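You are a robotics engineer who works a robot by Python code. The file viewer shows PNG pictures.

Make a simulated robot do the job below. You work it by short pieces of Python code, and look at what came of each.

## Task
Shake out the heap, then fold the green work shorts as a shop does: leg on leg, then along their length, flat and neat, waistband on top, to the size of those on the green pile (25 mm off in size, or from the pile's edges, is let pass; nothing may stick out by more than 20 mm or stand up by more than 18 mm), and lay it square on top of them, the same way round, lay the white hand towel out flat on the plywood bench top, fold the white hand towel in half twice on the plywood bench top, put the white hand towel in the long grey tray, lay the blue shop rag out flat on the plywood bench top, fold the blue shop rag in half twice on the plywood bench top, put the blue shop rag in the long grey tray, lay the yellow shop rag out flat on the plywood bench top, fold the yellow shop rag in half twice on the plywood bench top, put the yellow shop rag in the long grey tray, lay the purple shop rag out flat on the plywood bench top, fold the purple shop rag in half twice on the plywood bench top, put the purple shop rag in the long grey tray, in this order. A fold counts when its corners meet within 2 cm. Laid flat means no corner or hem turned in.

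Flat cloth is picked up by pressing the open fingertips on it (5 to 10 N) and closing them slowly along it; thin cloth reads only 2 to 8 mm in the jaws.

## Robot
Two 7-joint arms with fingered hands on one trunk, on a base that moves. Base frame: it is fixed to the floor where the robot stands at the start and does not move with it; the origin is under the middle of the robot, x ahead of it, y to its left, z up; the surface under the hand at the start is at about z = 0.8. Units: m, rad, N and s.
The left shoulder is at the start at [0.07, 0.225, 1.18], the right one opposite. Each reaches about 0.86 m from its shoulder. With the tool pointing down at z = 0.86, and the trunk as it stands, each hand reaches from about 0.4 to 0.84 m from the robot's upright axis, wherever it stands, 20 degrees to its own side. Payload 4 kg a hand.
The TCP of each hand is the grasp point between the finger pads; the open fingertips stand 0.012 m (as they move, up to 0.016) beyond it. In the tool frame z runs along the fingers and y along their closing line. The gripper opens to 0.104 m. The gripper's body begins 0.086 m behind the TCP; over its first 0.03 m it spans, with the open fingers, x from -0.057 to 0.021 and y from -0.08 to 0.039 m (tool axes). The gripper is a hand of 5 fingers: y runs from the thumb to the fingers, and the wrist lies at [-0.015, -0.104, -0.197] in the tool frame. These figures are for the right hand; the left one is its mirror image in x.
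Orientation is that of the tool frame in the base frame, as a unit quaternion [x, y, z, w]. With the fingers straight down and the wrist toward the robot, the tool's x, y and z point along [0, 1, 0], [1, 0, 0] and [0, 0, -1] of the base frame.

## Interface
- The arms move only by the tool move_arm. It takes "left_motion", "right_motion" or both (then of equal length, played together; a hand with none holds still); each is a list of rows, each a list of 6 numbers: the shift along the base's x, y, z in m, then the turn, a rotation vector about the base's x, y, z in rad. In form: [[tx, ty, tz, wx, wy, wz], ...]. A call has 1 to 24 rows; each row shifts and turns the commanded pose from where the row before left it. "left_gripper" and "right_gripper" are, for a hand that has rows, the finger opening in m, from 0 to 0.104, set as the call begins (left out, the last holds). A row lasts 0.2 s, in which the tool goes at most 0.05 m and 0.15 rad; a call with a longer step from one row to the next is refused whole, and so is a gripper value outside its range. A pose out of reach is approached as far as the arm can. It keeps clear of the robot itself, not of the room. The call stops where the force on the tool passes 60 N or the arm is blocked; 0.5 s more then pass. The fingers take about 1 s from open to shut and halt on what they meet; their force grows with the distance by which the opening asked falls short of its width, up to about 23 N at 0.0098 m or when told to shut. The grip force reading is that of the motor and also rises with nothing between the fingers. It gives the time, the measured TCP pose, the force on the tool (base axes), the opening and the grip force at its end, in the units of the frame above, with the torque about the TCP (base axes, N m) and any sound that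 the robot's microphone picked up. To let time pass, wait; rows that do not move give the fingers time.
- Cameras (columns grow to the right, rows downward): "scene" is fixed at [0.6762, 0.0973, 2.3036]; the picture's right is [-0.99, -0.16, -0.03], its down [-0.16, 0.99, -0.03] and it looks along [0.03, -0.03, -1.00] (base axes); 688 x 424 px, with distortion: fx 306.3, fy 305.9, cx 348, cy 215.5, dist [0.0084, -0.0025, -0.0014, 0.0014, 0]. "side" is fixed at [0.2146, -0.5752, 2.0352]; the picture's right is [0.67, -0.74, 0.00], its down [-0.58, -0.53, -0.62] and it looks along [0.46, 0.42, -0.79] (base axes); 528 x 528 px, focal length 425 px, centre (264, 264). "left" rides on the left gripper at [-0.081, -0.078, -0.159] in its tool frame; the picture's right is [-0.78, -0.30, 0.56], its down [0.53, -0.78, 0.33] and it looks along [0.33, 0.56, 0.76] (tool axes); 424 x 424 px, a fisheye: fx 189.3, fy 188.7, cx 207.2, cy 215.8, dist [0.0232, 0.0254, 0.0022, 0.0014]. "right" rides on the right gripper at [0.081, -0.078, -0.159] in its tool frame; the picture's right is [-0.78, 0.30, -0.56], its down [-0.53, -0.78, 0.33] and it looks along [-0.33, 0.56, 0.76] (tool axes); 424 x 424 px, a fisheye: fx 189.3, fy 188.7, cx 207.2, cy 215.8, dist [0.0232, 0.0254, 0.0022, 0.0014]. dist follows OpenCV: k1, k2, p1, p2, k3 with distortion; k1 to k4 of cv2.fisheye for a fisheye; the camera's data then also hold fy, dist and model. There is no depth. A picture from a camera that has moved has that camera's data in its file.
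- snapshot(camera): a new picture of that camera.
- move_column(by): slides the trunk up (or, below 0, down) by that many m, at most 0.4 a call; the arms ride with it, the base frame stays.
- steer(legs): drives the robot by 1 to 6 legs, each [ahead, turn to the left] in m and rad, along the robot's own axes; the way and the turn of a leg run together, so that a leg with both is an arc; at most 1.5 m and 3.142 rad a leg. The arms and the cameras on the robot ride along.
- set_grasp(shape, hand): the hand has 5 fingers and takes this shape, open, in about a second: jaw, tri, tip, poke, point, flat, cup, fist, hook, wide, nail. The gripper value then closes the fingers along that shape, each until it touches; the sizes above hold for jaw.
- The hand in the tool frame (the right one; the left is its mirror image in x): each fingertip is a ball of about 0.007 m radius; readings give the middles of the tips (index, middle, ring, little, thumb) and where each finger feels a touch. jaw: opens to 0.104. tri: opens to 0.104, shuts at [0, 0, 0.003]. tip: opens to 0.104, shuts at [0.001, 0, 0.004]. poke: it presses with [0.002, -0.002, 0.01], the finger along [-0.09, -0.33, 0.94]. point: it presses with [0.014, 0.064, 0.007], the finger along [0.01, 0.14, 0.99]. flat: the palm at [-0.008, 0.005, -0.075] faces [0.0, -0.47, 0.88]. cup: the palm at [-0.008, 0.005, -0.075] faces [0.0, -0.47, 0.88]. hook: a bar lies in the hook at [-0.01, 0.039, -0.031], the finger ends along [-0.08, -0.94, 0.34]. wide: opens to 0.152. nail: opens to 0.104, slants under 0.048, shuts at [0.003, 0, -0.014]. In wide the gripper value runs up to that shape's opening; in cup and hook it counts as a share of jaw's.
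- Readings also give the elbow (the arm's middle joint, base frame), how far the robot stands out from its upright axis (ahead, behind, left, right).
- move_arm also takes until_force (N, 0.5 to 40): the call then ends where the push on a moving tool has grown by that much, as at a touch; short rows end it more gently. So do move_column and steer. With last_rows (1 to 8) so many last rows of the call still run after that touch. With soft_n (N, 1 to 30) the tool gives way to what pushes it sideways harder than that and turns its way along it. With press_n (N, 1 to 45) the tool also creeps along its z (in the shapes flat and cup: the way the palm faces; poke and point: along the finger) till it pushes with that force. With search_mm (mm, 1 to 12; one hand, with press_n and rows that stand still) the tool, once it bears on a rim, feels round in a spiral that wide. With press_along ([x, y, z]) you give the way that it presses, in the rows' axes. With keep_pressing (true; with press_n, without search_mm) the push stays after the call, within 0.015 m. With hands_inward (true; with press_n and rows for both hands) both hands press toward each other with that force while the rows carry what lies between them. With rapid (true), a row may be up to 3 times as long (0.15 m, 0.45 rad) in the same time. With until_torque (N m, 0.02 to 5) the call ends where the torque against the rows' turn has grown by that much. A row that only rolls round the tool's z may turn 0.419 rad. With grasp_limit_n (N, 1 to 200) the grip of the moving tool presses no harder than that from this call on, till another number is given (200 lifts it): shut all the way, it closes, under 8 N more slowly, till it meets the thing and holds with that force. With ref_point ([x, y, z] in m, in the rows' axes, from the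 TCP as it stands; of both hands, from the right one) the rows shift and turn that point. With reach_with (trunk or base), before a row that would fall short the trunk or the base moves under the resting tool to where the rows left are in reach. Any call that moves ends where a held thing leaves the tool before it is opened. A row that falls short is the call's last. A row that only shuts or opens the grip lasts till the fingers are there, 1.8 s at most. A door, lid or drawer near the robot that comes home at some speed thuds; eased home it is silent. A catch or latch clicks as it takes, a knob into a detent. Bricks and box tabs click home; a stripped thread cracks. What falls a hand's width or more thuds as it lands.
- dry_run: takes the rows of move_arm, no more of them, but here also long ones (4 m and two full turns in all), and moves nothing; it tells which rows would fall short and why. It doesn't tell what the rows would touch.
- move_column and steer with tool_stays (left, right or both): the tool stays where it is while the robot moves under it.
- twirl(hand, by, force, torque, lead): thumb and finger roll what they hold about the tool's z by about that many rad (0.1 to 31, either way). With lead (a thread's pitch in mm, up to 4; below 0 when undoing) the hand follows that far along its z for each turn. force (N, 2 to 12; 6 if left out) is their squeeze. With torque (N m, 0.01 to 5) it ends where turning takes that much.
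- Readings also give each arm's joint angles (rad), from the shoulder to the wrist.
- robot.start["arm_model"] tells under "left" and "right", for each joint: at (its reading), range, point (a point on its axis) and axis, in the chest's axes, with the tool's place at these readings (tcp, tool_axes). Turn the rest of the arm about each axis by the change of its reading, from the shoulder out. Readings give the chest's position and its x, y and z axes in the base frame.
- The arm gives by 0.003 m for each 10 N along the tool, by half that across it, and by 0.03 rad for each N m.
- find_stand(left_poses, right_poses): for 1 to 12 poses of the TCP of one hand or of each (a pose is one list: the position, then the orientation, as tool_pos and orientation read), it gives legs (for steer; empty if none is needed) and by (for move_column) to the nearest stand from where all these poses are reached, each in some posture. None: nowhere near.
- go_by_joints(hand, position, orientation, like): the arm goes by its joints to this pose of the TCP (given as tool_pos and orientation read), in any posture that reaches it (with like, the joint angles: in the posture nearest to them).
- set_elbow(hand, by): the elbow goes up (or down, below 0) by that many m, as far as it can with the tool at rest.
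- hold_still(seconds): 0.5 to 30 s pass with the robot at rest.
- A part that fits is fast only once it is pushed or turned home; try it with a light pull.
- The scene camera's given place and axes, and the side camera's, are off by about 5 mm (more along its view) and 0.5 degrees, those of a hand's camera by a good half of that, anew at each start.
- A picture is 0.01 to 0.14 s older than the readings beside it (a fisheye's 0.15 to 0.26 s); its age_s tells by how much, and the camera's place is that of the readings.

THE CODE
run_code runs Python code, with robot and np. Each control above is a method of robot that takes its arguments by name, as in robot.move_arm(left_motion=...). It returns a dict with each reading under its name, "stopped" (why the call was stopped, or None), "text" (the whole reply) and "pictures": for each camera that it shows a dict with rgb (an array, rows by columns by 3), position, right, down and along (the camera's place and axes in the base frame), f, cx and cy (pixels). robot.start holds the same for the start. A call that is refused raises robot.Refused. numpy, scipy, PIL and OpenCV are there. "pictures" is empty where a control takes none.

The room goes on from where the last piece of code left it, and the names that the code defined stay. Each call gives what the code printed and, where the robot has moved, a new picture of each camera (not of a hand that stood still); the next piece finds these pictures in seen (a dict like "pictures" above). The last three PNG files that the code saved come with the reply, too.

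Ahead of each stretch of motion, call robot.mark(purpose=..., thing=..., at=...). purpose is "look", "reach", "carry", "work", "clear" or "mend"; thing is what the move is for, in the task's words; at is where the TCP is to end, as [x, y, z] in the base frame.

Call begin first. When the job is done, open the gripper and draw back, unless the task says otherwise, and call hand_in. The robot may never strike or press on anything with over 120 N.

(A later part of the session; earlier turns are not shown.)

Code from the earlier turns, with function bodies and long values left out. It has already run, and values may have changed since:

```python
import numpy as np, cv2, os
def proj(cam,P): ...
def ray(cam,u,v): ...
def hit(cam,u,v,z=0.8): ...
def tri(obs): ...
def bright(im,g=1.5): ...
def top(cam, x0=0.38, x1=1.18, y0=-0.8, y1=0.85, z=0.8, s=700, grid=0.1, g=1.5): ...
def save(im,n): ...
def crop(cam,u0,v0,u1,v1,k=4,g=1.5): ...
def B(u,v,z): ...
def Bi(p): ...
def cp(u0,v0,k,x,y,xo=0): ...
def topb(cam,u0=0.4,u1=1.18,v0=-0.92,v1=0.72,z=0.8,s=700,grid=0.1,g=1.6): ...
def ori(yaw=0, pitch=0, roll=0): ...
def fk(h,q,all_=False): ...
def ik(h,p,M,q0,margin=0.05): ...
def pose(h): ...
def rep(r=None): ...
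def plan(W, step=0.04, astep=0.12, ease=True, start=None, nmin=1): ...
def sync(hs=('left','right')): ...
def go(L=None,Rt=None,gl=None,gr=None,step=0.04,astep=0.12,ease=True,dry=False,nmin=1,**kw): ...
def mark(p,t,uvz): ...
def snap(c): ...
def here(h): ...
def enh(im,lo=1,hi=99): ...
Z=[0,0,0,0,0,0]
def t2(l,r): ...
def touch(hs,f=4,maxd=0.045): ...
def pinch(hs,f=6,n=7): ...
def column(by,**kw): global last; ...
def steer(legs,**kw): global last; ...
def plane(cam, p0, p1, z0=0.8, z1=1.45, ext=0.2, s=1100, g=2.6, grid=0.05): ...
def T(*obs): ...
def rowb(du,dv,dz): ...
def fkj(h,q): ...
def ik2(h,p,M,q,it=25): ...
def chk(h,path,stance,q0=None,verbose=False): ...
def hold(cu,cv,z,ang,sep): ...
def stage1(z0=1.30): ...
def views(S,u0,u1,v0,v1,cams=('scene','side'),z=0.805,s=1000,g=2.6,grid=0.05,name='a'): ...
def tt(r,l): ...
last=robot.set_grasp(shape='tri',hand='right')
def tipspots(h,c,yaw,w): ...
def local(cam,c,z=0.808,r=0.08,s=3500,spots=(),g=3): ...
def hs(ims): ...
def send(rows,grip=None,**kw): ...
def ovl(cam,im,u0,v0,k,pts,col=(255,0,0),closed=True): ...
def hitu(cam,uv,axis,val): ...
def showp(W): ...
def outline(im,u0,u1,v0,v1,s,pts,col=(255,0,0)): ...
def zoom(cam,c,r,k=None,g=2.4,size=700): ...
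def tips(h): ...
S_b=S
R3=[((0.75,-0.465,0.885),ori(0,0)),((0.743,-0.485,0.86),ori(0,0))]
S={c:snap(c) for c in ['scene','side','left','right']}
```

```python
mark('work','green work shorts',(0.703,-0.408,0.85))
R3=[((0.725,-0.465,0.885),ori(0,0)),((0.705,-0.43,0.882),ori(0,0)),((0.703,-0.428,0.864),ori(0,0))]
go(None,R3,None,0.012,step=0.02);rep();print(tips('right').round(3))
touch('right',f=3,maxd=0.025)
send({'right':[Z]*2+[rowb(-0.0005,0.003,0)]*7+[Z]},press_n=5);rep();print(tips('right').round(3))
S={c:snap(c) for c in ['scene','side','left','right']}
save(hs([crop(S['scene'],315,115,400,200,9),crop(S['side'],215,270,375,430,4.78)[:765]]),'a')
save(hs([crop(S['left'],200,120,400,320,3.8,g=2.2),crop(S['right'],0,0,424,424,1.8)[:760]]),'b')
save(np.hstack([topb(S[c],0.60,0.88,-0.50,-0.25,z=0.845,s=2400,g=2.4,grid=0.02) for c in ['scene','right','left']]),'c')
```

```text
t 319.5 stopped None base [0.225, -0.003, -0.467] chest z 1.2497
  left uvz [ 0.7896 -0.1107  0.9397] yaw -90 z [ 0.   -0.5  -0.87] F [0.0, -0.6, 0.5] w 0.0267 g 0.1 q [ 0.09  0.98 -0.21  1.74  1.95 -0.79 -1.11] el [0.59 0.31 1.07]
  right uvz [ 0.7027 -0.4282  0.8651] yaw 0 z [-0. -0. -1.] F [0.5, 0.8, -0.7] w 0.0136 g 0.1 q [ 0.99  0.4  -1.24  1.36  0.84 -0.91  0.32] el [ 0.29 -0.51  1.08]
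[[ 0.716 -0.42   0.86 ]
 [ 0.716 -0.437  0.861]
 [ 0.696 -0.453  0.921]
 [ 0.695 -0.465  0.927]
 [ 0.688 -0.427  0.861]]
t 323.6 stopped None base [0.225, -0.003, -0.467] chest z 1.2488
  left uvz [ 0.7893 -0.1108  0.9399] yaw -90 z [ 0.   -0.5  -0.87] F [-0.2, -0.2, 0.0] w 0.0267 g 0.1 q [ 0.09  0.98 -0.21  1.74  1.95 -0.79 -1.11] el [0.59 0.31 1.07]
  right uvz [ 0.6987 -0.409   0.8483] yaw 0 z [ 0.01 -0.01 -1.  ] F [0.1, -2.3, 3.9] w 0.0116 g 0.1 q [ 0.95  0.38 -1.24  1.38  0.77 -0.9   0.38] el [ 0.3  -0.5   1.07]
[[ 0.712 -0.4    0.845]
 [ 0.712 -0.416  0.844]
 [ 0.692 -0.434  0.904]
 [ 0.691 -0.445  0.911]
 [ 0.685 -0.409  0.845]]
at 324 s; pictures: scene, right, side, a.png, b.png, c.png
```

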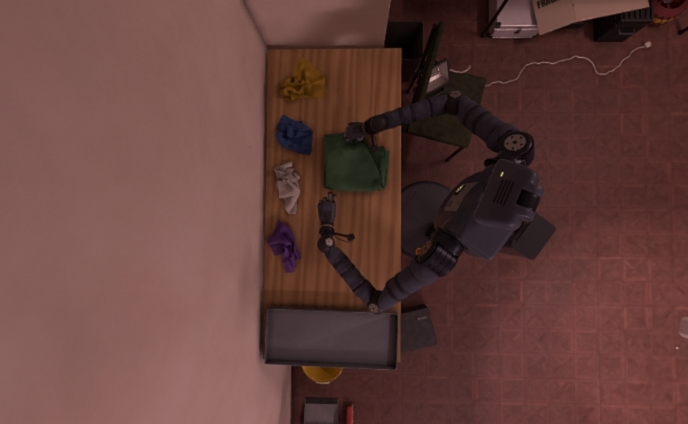

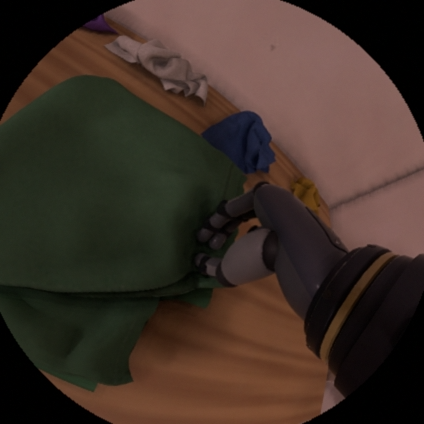

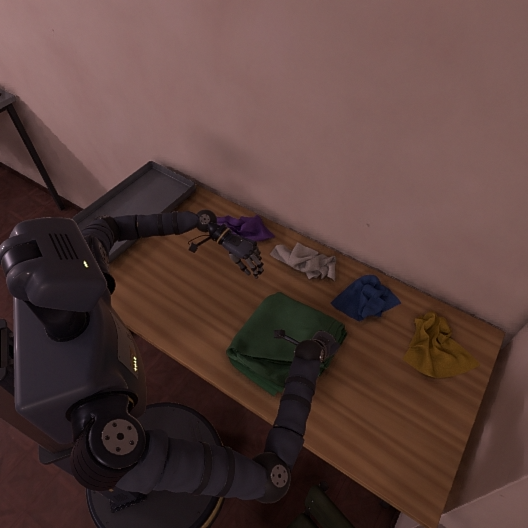

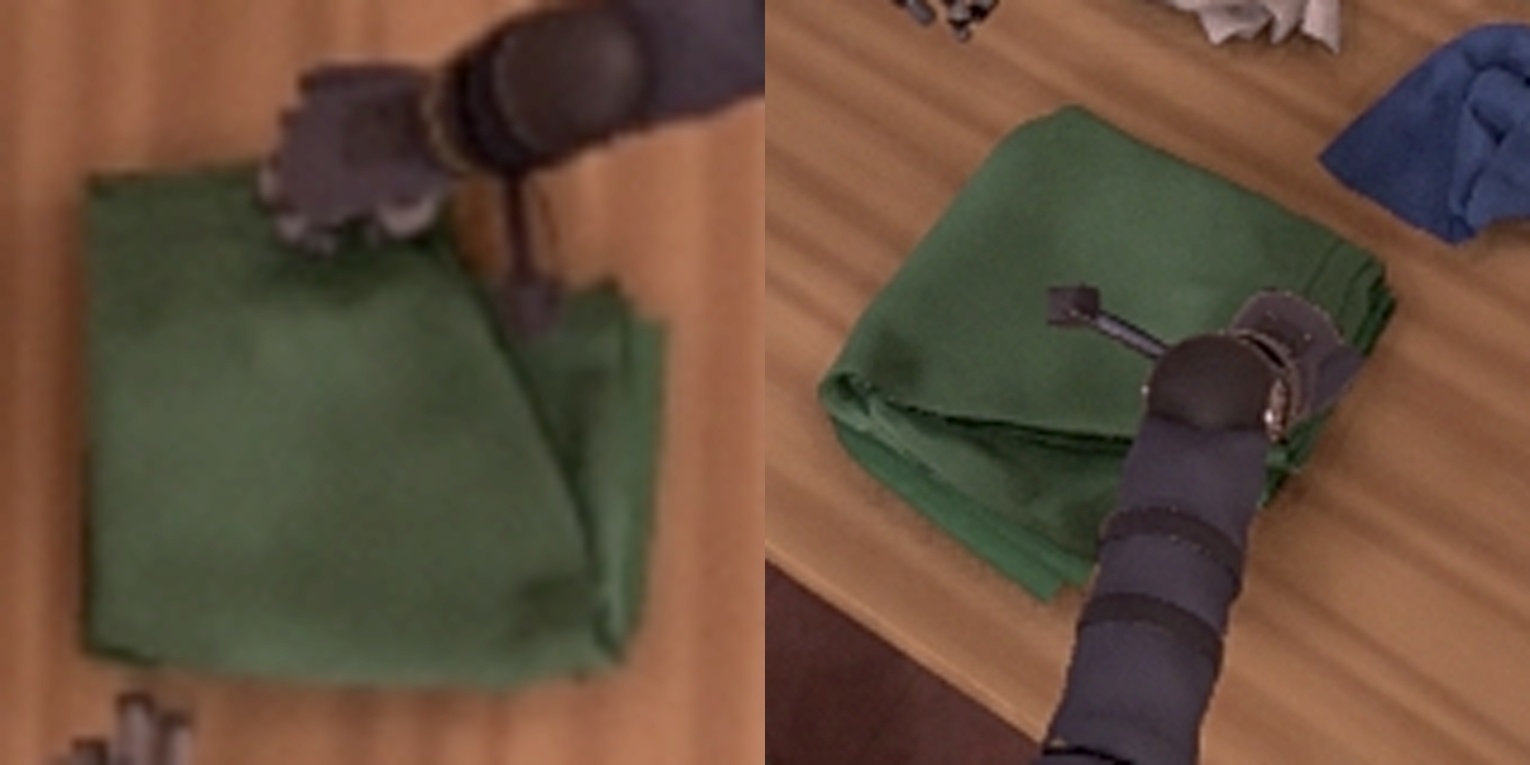

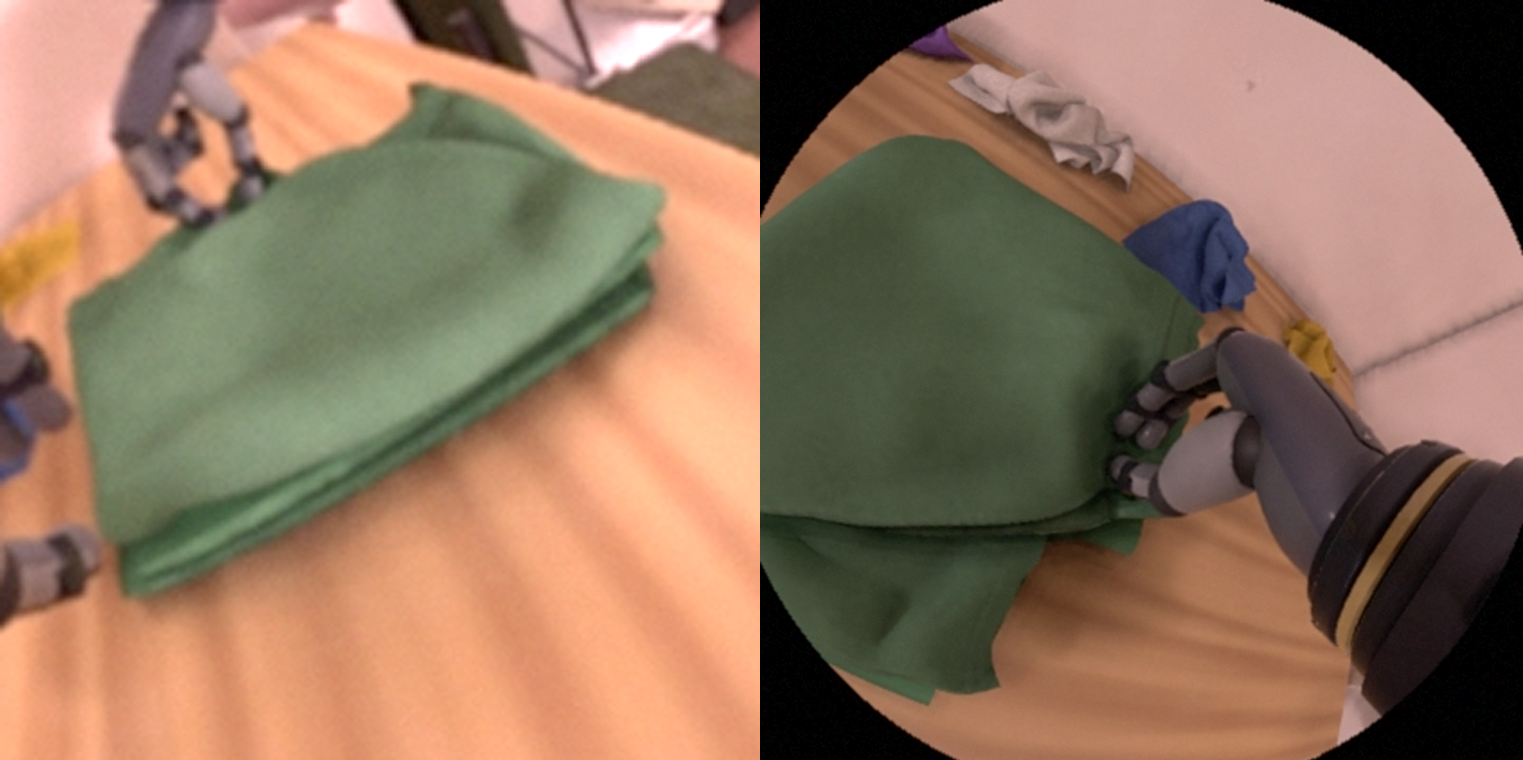

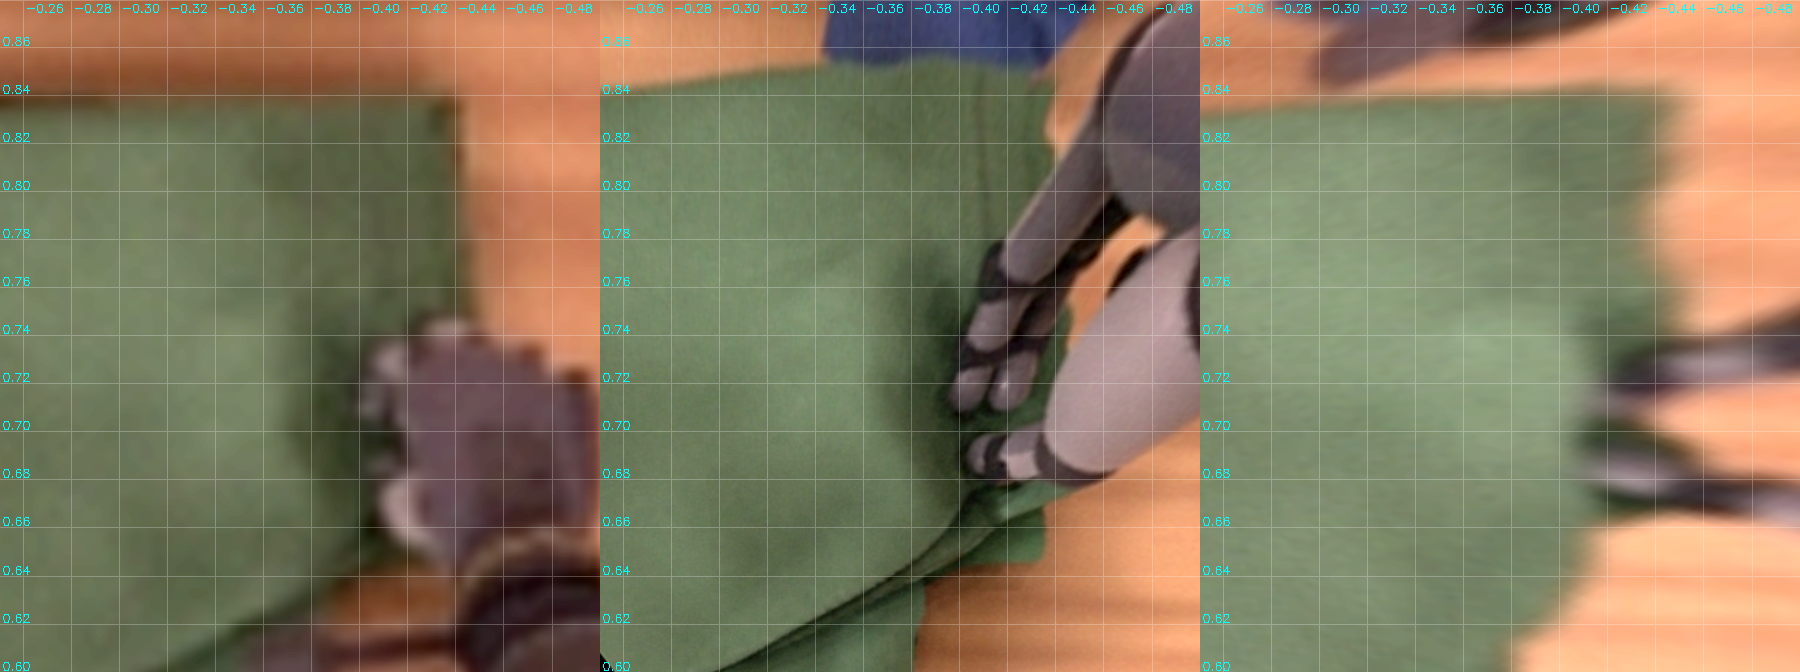

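```python
mark('clear','green work shorts',(0.66,-0.52,0.92))
R3=[((0.699,-0.411,0.885),ori(0,0)),((0.66,-0.52,0.915),ori(10,10))]
go(None,R3,step=0.03);rep()
S={c:snap(c) for c in ['scene','side','left','right']}
save(hs([crop(S['scene'],315,115,400,200,9),crop(S['side'],215,270,375,430,4.78)[:765]]),'a')
save(hs([crop(S['left'],200,120,400,320,3.8,g=2.2),crop(S['right'],0,0,424,424,1.8)[:760]]),'b')
save(np.hstack([topb(S[c],0.50,0.88,-0.50,-0.12,z=0.85,s=1600,g=2.4,grid=0.05) for c in ['scene','right','side']]),'c')
```

```text
t 325.4 stopped None base [0.225, -0.003, -0.467] chest z 1.2508
  left uvz [ 0.7897 -0.1108  0.9396] yaw -90 z [ 0.   -0.5  -0.87] F [0.5, 0.0, 0.5] w 0.0267 g 0.1 q [ 0.09  0.98 -0.21  1.74  1.95 -0.79 -1.12] el [0.59 0.31 1.07]
  right uvz [ 0.6608 -0.5182  0.914 ] yaw 10 z [ 0.18  0.03 -0.98] F [-0.4, -0.6, 0.2] w 0.01 g 0.1 q [ 0.98  0.68 -1.14  1.44  1.27 -0.73 -0.21] el [ 0.22 -0.55  1.11]
at 325 s; pictures: scene, right, side, a.png, b.png, c.png
```

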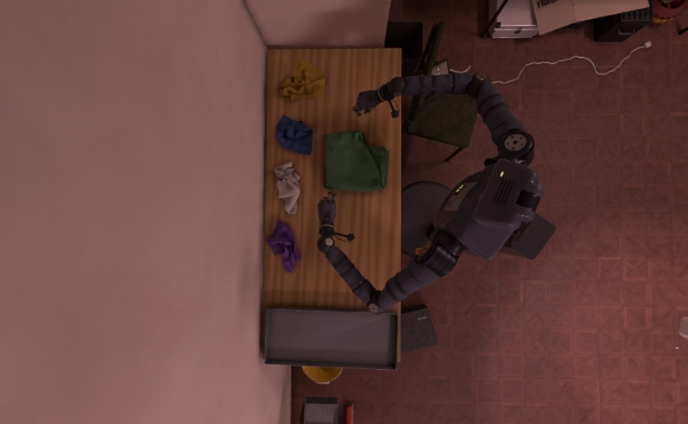

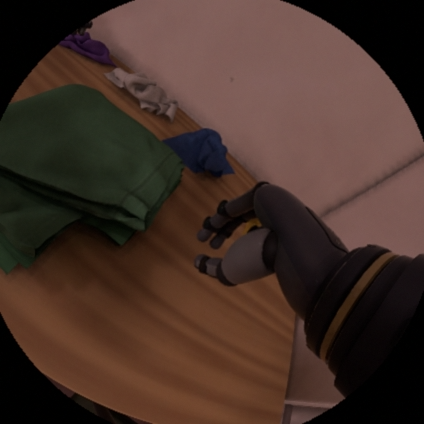

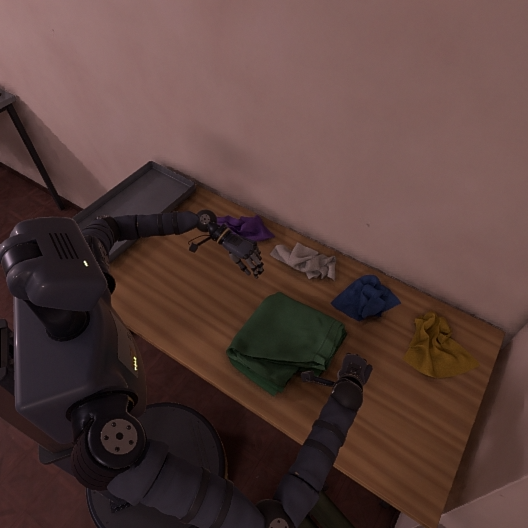

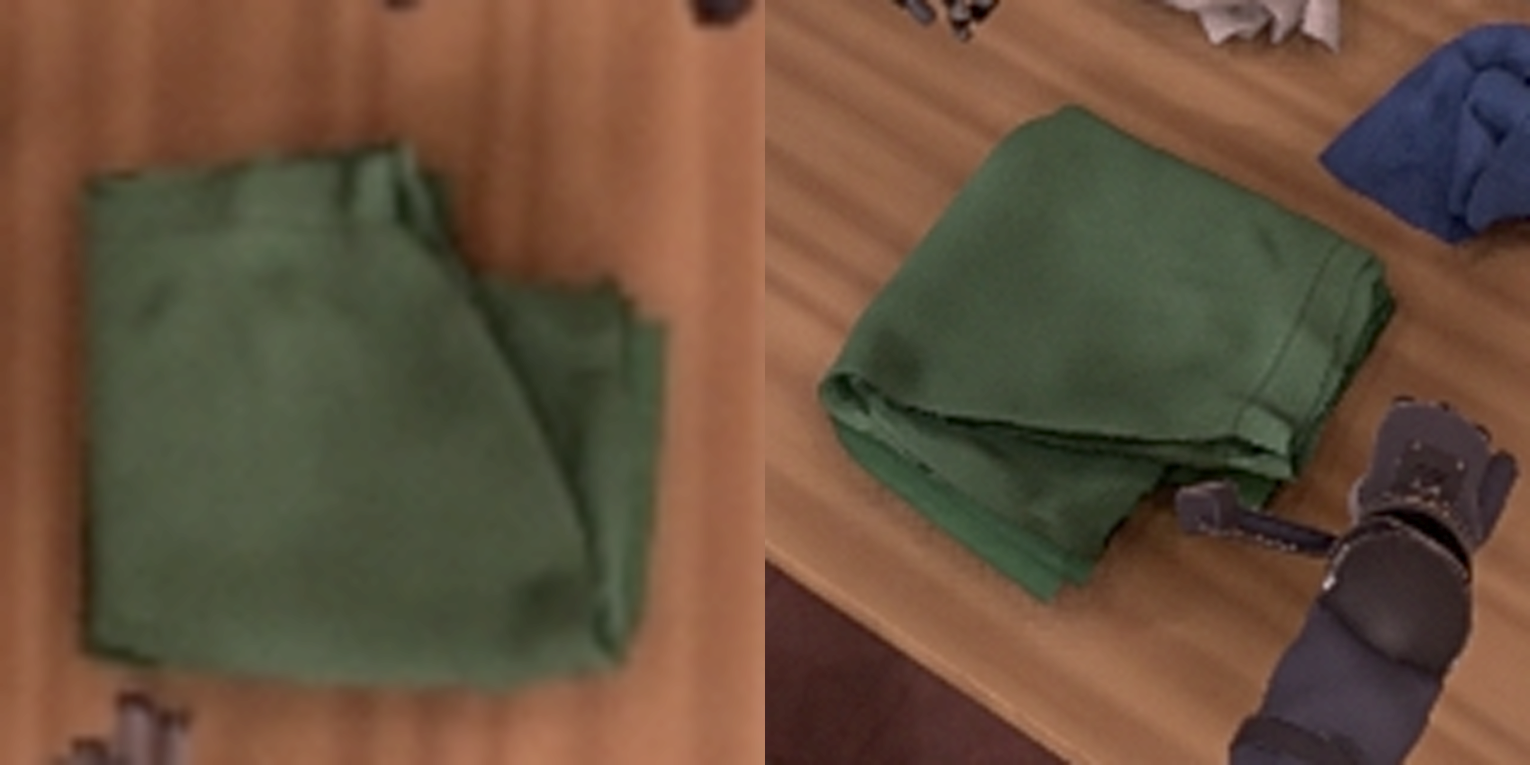

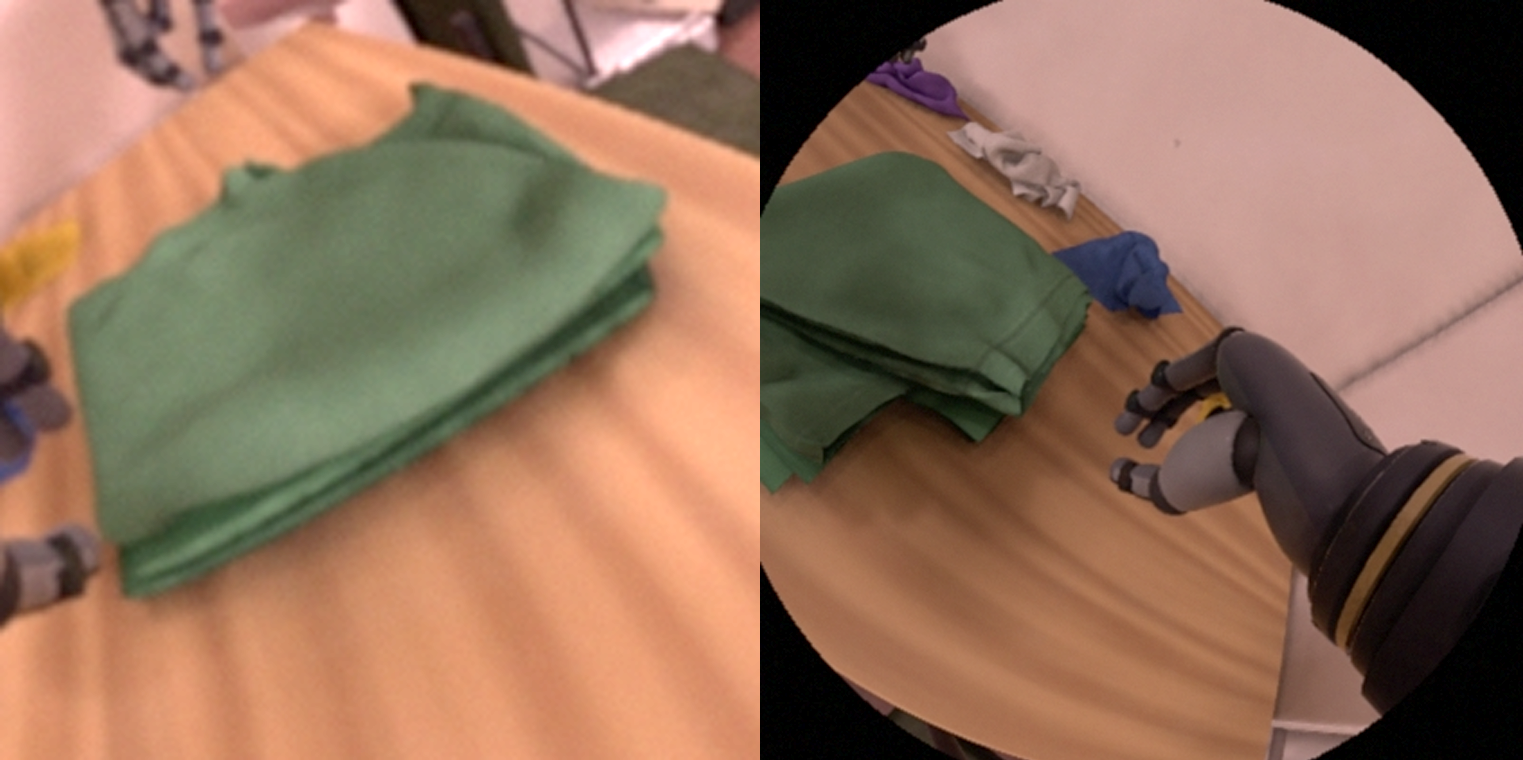

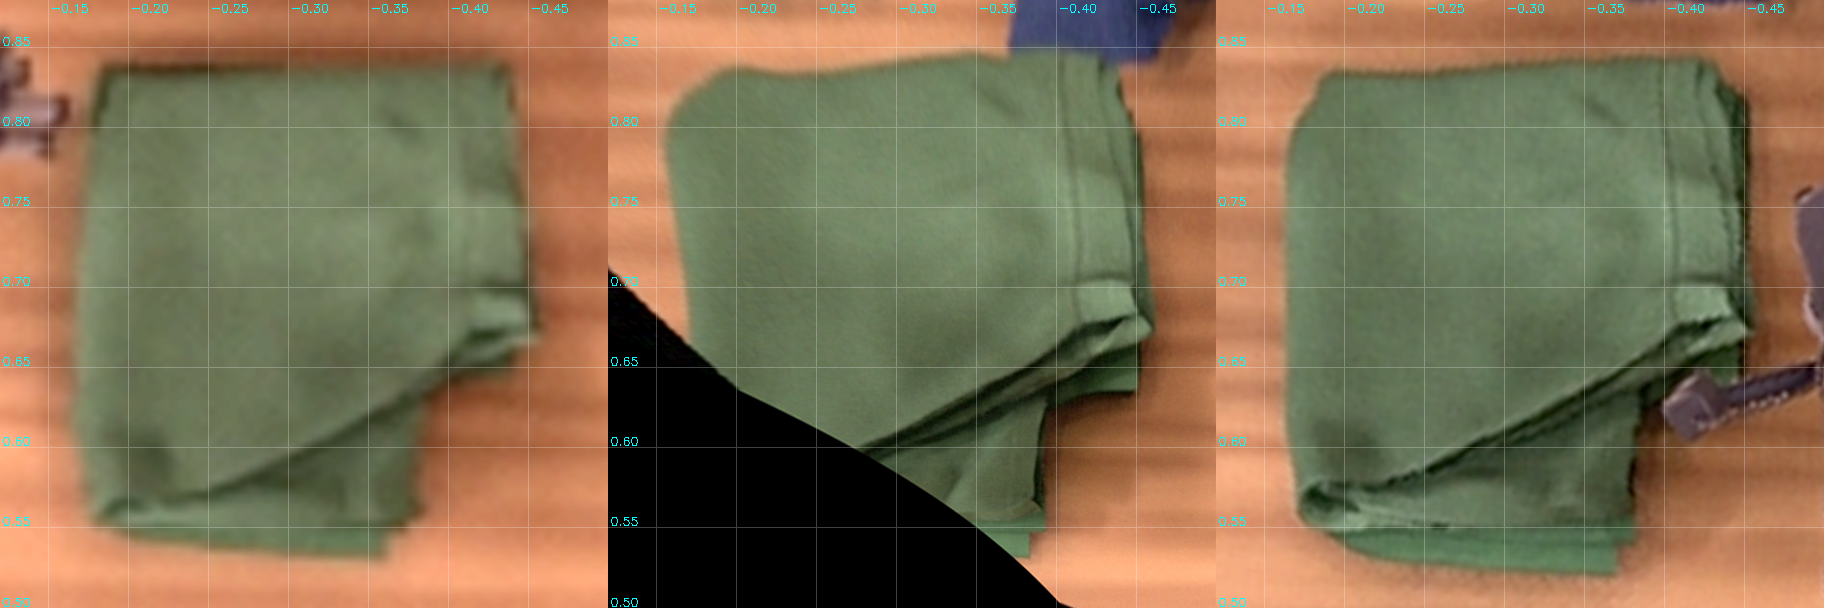

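```python
mark('work','green work shorts',(0.697,-0.452,0.832))
R3=[((0.69,-0.492,0.86),ori(-8,0)),((0.697,-0.478,0.833),ori(-8,0))]
go(None,R3,None,0.028,step=0.025);rep();print(tips('right').round(3))
go(None,[((0.697,-0.452,0.833),None)],step=0.006);rep();print(tips('right').round(3))
S={c:snap(c) for c in ['scene','side','left','right']}
save(hs([crop(S['left'],200,120,400,320,3.8,g=2.2),crop(S['right'],0,0,424,424,1.8)[:760]]),'b')
save(np.hstack([topb(S[c],0.60,0.88,-0.50,-0.25,z=0.845,s=2400,g=2.4,grid=0.02) for c in ['scene','right','side']]),'c')
```

```text
t 327.1 stopped None base [0.225, -0.003, -0.467] chest z 1.2507
  left uvz [ 0.7898 -0.1107  0.9397] yaw -90 z [ 0.   -0.5  -0.87] F [0.0, -0.6, 0.5] w 0.0267 g 0.0 q [ 0.09  0.98 -0.21  1.74  1.95 -0.79 -1.12] el [0.59 0.31 1.07]
  right uvz [ 0.698  -0.4744  0.8292] yaw -8 z [ 0.01  0.   -1.  ] F [0.7, -0.2, 1.1] w 0.0241 g 0.0 q [ 0.94  0.41 -1.21  1.24  0.78 -0.84  0.37] el [ 0.29 -0.5   1.07]
[[ 0.719 -0.468  0.825]
 [ 0.718 -0.487  0.825]
 [ 0.687 -0.499  0.884]
 [ 0.685 -0.51   0.891]
 [ 0.675 -0.472  0.827]]
t 328.5 stopped None base [0.225, -0.0031, -0.467] chest z 1.2506
  left uvz [ 0.7894 -0.1102  0.9402] yaw -90 z [ 0.   -0.5  -0.87] F [0.5, 0.0, 0.4] w 0.0267 g 0.1 q [ 0.09  0.98 -0.21  1.74  1.95 -0.79 -1.12] el [0.59 0.31 1.07]
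  right uvz [ 0.6961 -0.4558  0.8363] yaw -8 z [ 0.01 -0.   -1.  ] F [0.4, -2.7, -0.7] w 0.0241 g 0.1 q [ 0.92  0.4  -1.21  1.31  0.72 -0.88  0.44] el [ 0.29 -0.5   1.07]
[[ 0.718 -0.451  0.832]
 [ 0.716 -0.468  0.832]
 [ 0.685 -0.48   0.891]
 [ 0.683 -0.491  0.898]
 [ 0.674 -0.453  0.834]]
at 328 s; pictures: scene, right, side, b.png, c.png
```

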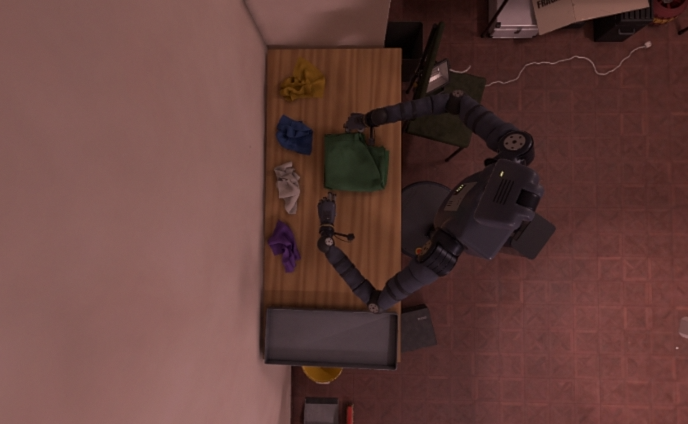

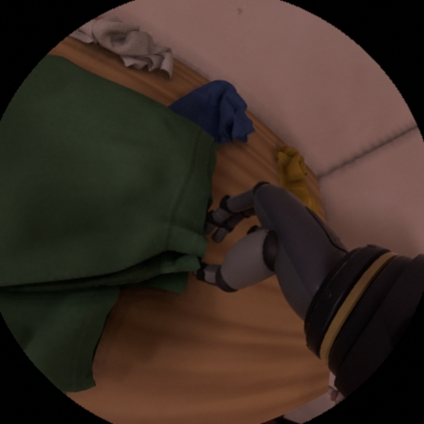

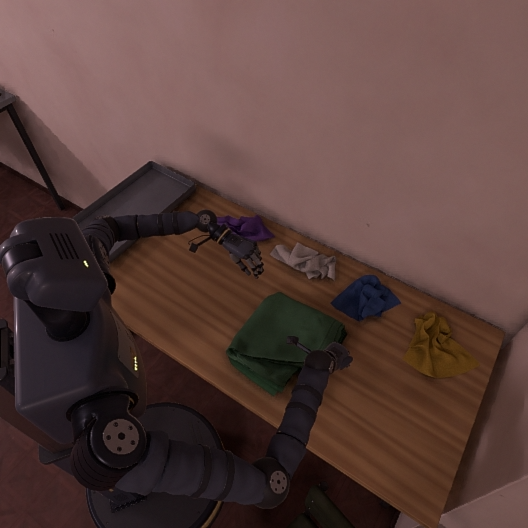

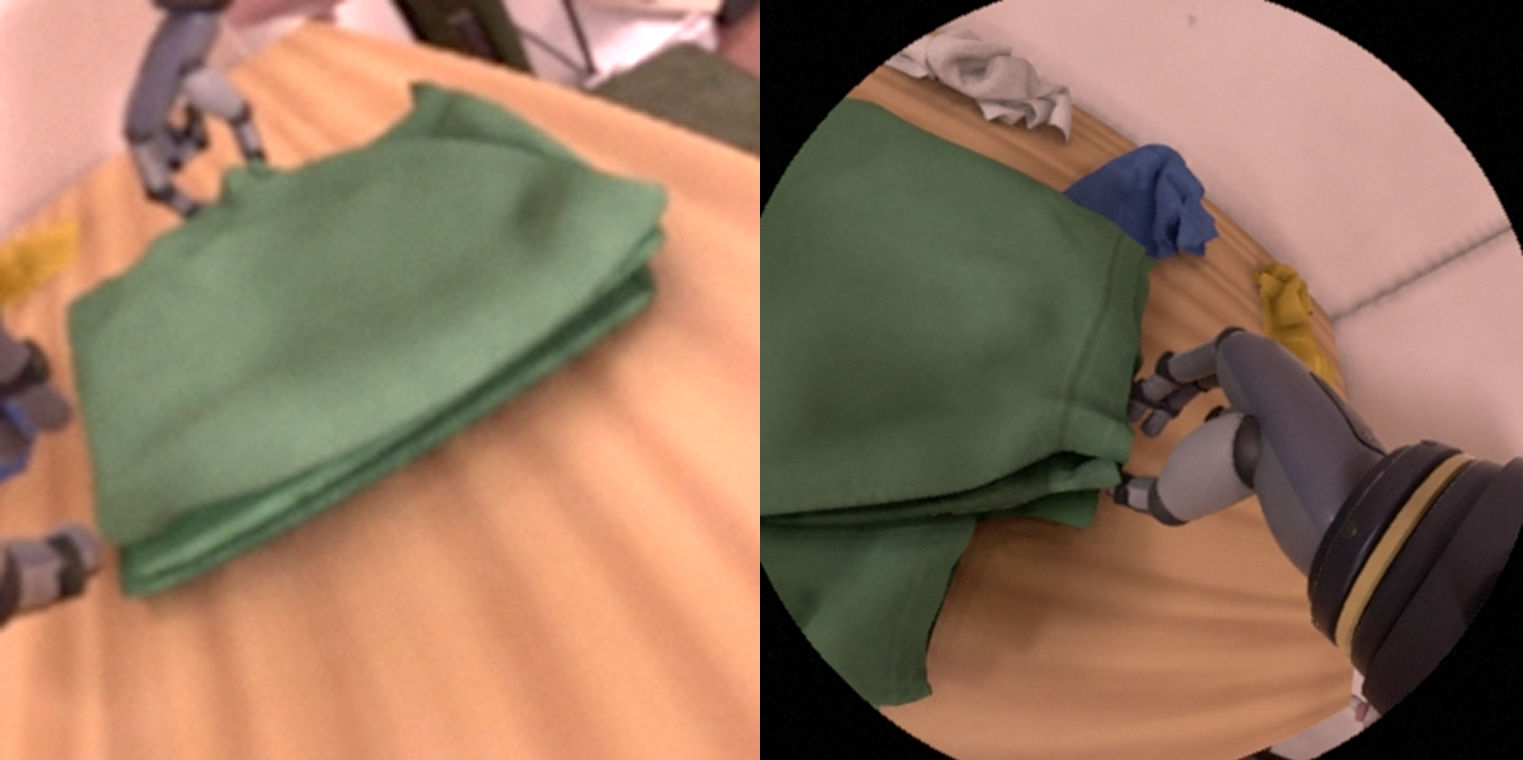

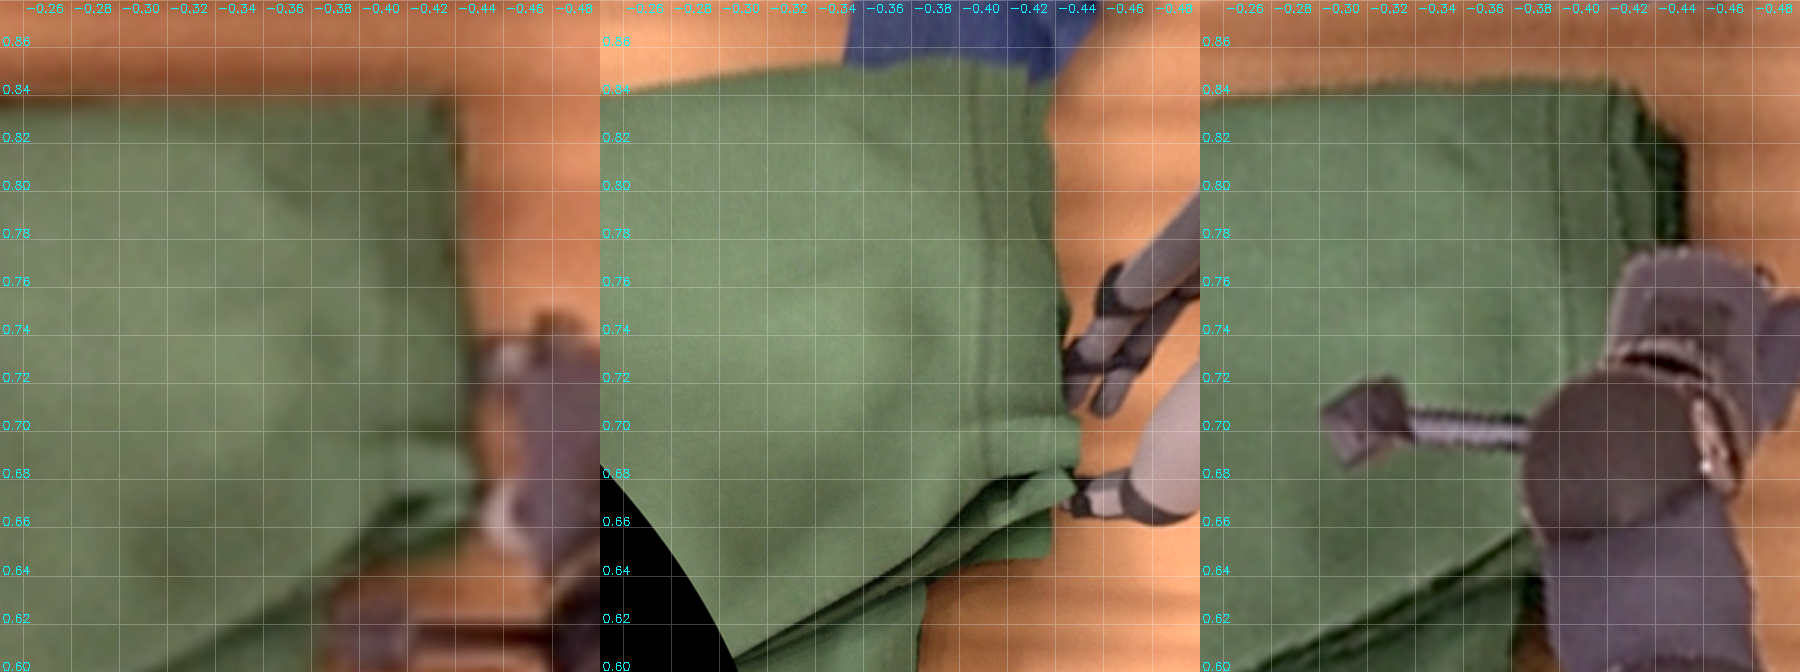

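```python
mark('work','green work shorts',(0.808,-0.203,0.852))
L3=[((0.80,-0.17,0.925),ori(-90,12)),((0.808,-0.203,0.89),ori(-90,0))]
R3=[((0.69,-0.485,0.85),ori(-5,0)),((0.66,-0.52,0.915),ori(10,10))]
go(L3,R3,0.008,None,step=0.025);rep();print(tips('left').round(3))
touch('left',f=3,maxd=0.045)
send({'left':[Z]*5},press_n=6);rep()
mark('clear','green work shorts',(0.79,-0.11,0.94))
go([((0.808,-0.203,0.89),ori(-90,0)),((0.79,-0.11,0.94),ori(-90,30))],None,step=0.03);rep()
S={c:snap(c) for c in ['scene','side','left','right']}
save(hs([crop(S['scene'],315,115,400,200,9),crop(S['side'],215,270,375,430,4.78)[:765]]),'a')
save(hs([crop(S['left'],200,120,400,320,3.8,g=2.2),crop(S['right'],0,60,200,260,3.8,g=2.2)[:760]]),'b')
save(np.hstack([topb(S[c],0.50,0.88,-0.50,-0.12,z=0.85,s=1600,g=2.4,grid=0.05) for c in ['scene','right','side']]),'c')
```

```text
t 330.4 stopped None base [0.225, -0.003, -0.467] chest z 1.2484
  left uvz [ 0.8079 -0.2031  0.8902] yaw -90 z [ 0.    0.01 -1.  ] F [0.5, 0.6, 0.3] w 0.0076 g 0.0 q [ 0.72  0.73 -0.76  1.52  1.25 -1.1  -0.5 ] el [0.67 0.17 1.07]
  right uvz [ 0.6616 -0.5173  0.9151] yaw 10 z [ 0.18  0.03 -0.98] F [0.0, 0.1, 0.6] w 0.027 g 0.0 q [ 0.98  0.68 -1.14  1.44  1.27 -0.73 -0.2 ] el [ 0.22 -0.55  1.11]
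[[ 0.799 -0.214  0.886]
 [ 0.817 -0.214  0.886]
 [ 0.833 -0.197  0.946]
 [ 0.844 -0.196  0.952]
 [ 0.809 -0.191  0.887]]
t 334.2 stopped None base [0.2249, -0.003, -0.467] chest z 1.2489
  left uvz [ 0.808  -0.2026  0.8519] yaw -90 z [ 0.01  0.   -1.  ] F [1.1, 1.8, 5.5] w 0.0082 g 0.0 q [ 0.67  0.7  -0.77  1.45  1.24 -1.03 -0.57] el [0.67 0.17 1.05]
  right uvz [ 0.6611 -0.5172  0.915 ] yaw 10 z [ 0.18  0.03 -0.98] F [-0.3, 0.0, 0.5] w 0.027 g 0.0 q [ 0.98  0.68 -1.14  1.43  1.27 -0.73 -0.2 ] el [ 0.22 -0.55  1.11]
t 336.1 stopped None base [0.225, -0.0031, -0.467] chest z 1.2492
  left uvz [ 0.7888 -0.1092  0.9375] yaw -90 z [ 0.   -0.5  -0.87] F [0.1, 0.4, -0.3] w 0.0093 g 0.1 q [ 0.09  1.   -0.22  1.74  1.96 -0.78 -1.12] el [0.59 0.31 1.07]
  right uvz [ 0.6615 -0.5176  0.9146] yaw 10 z [ 0.17  0.03 -0.98] F [0.0, -0.9, -0.2] w 0.027 g 0.1 q [ 0.98  0.68 -1.14  1.43  1.27 -0.73 -0.2 ] el [ 0.22 -0.55  1.11]
at 336 s; pictures: scene, right, left, side, a.png, b.png, c.png
```

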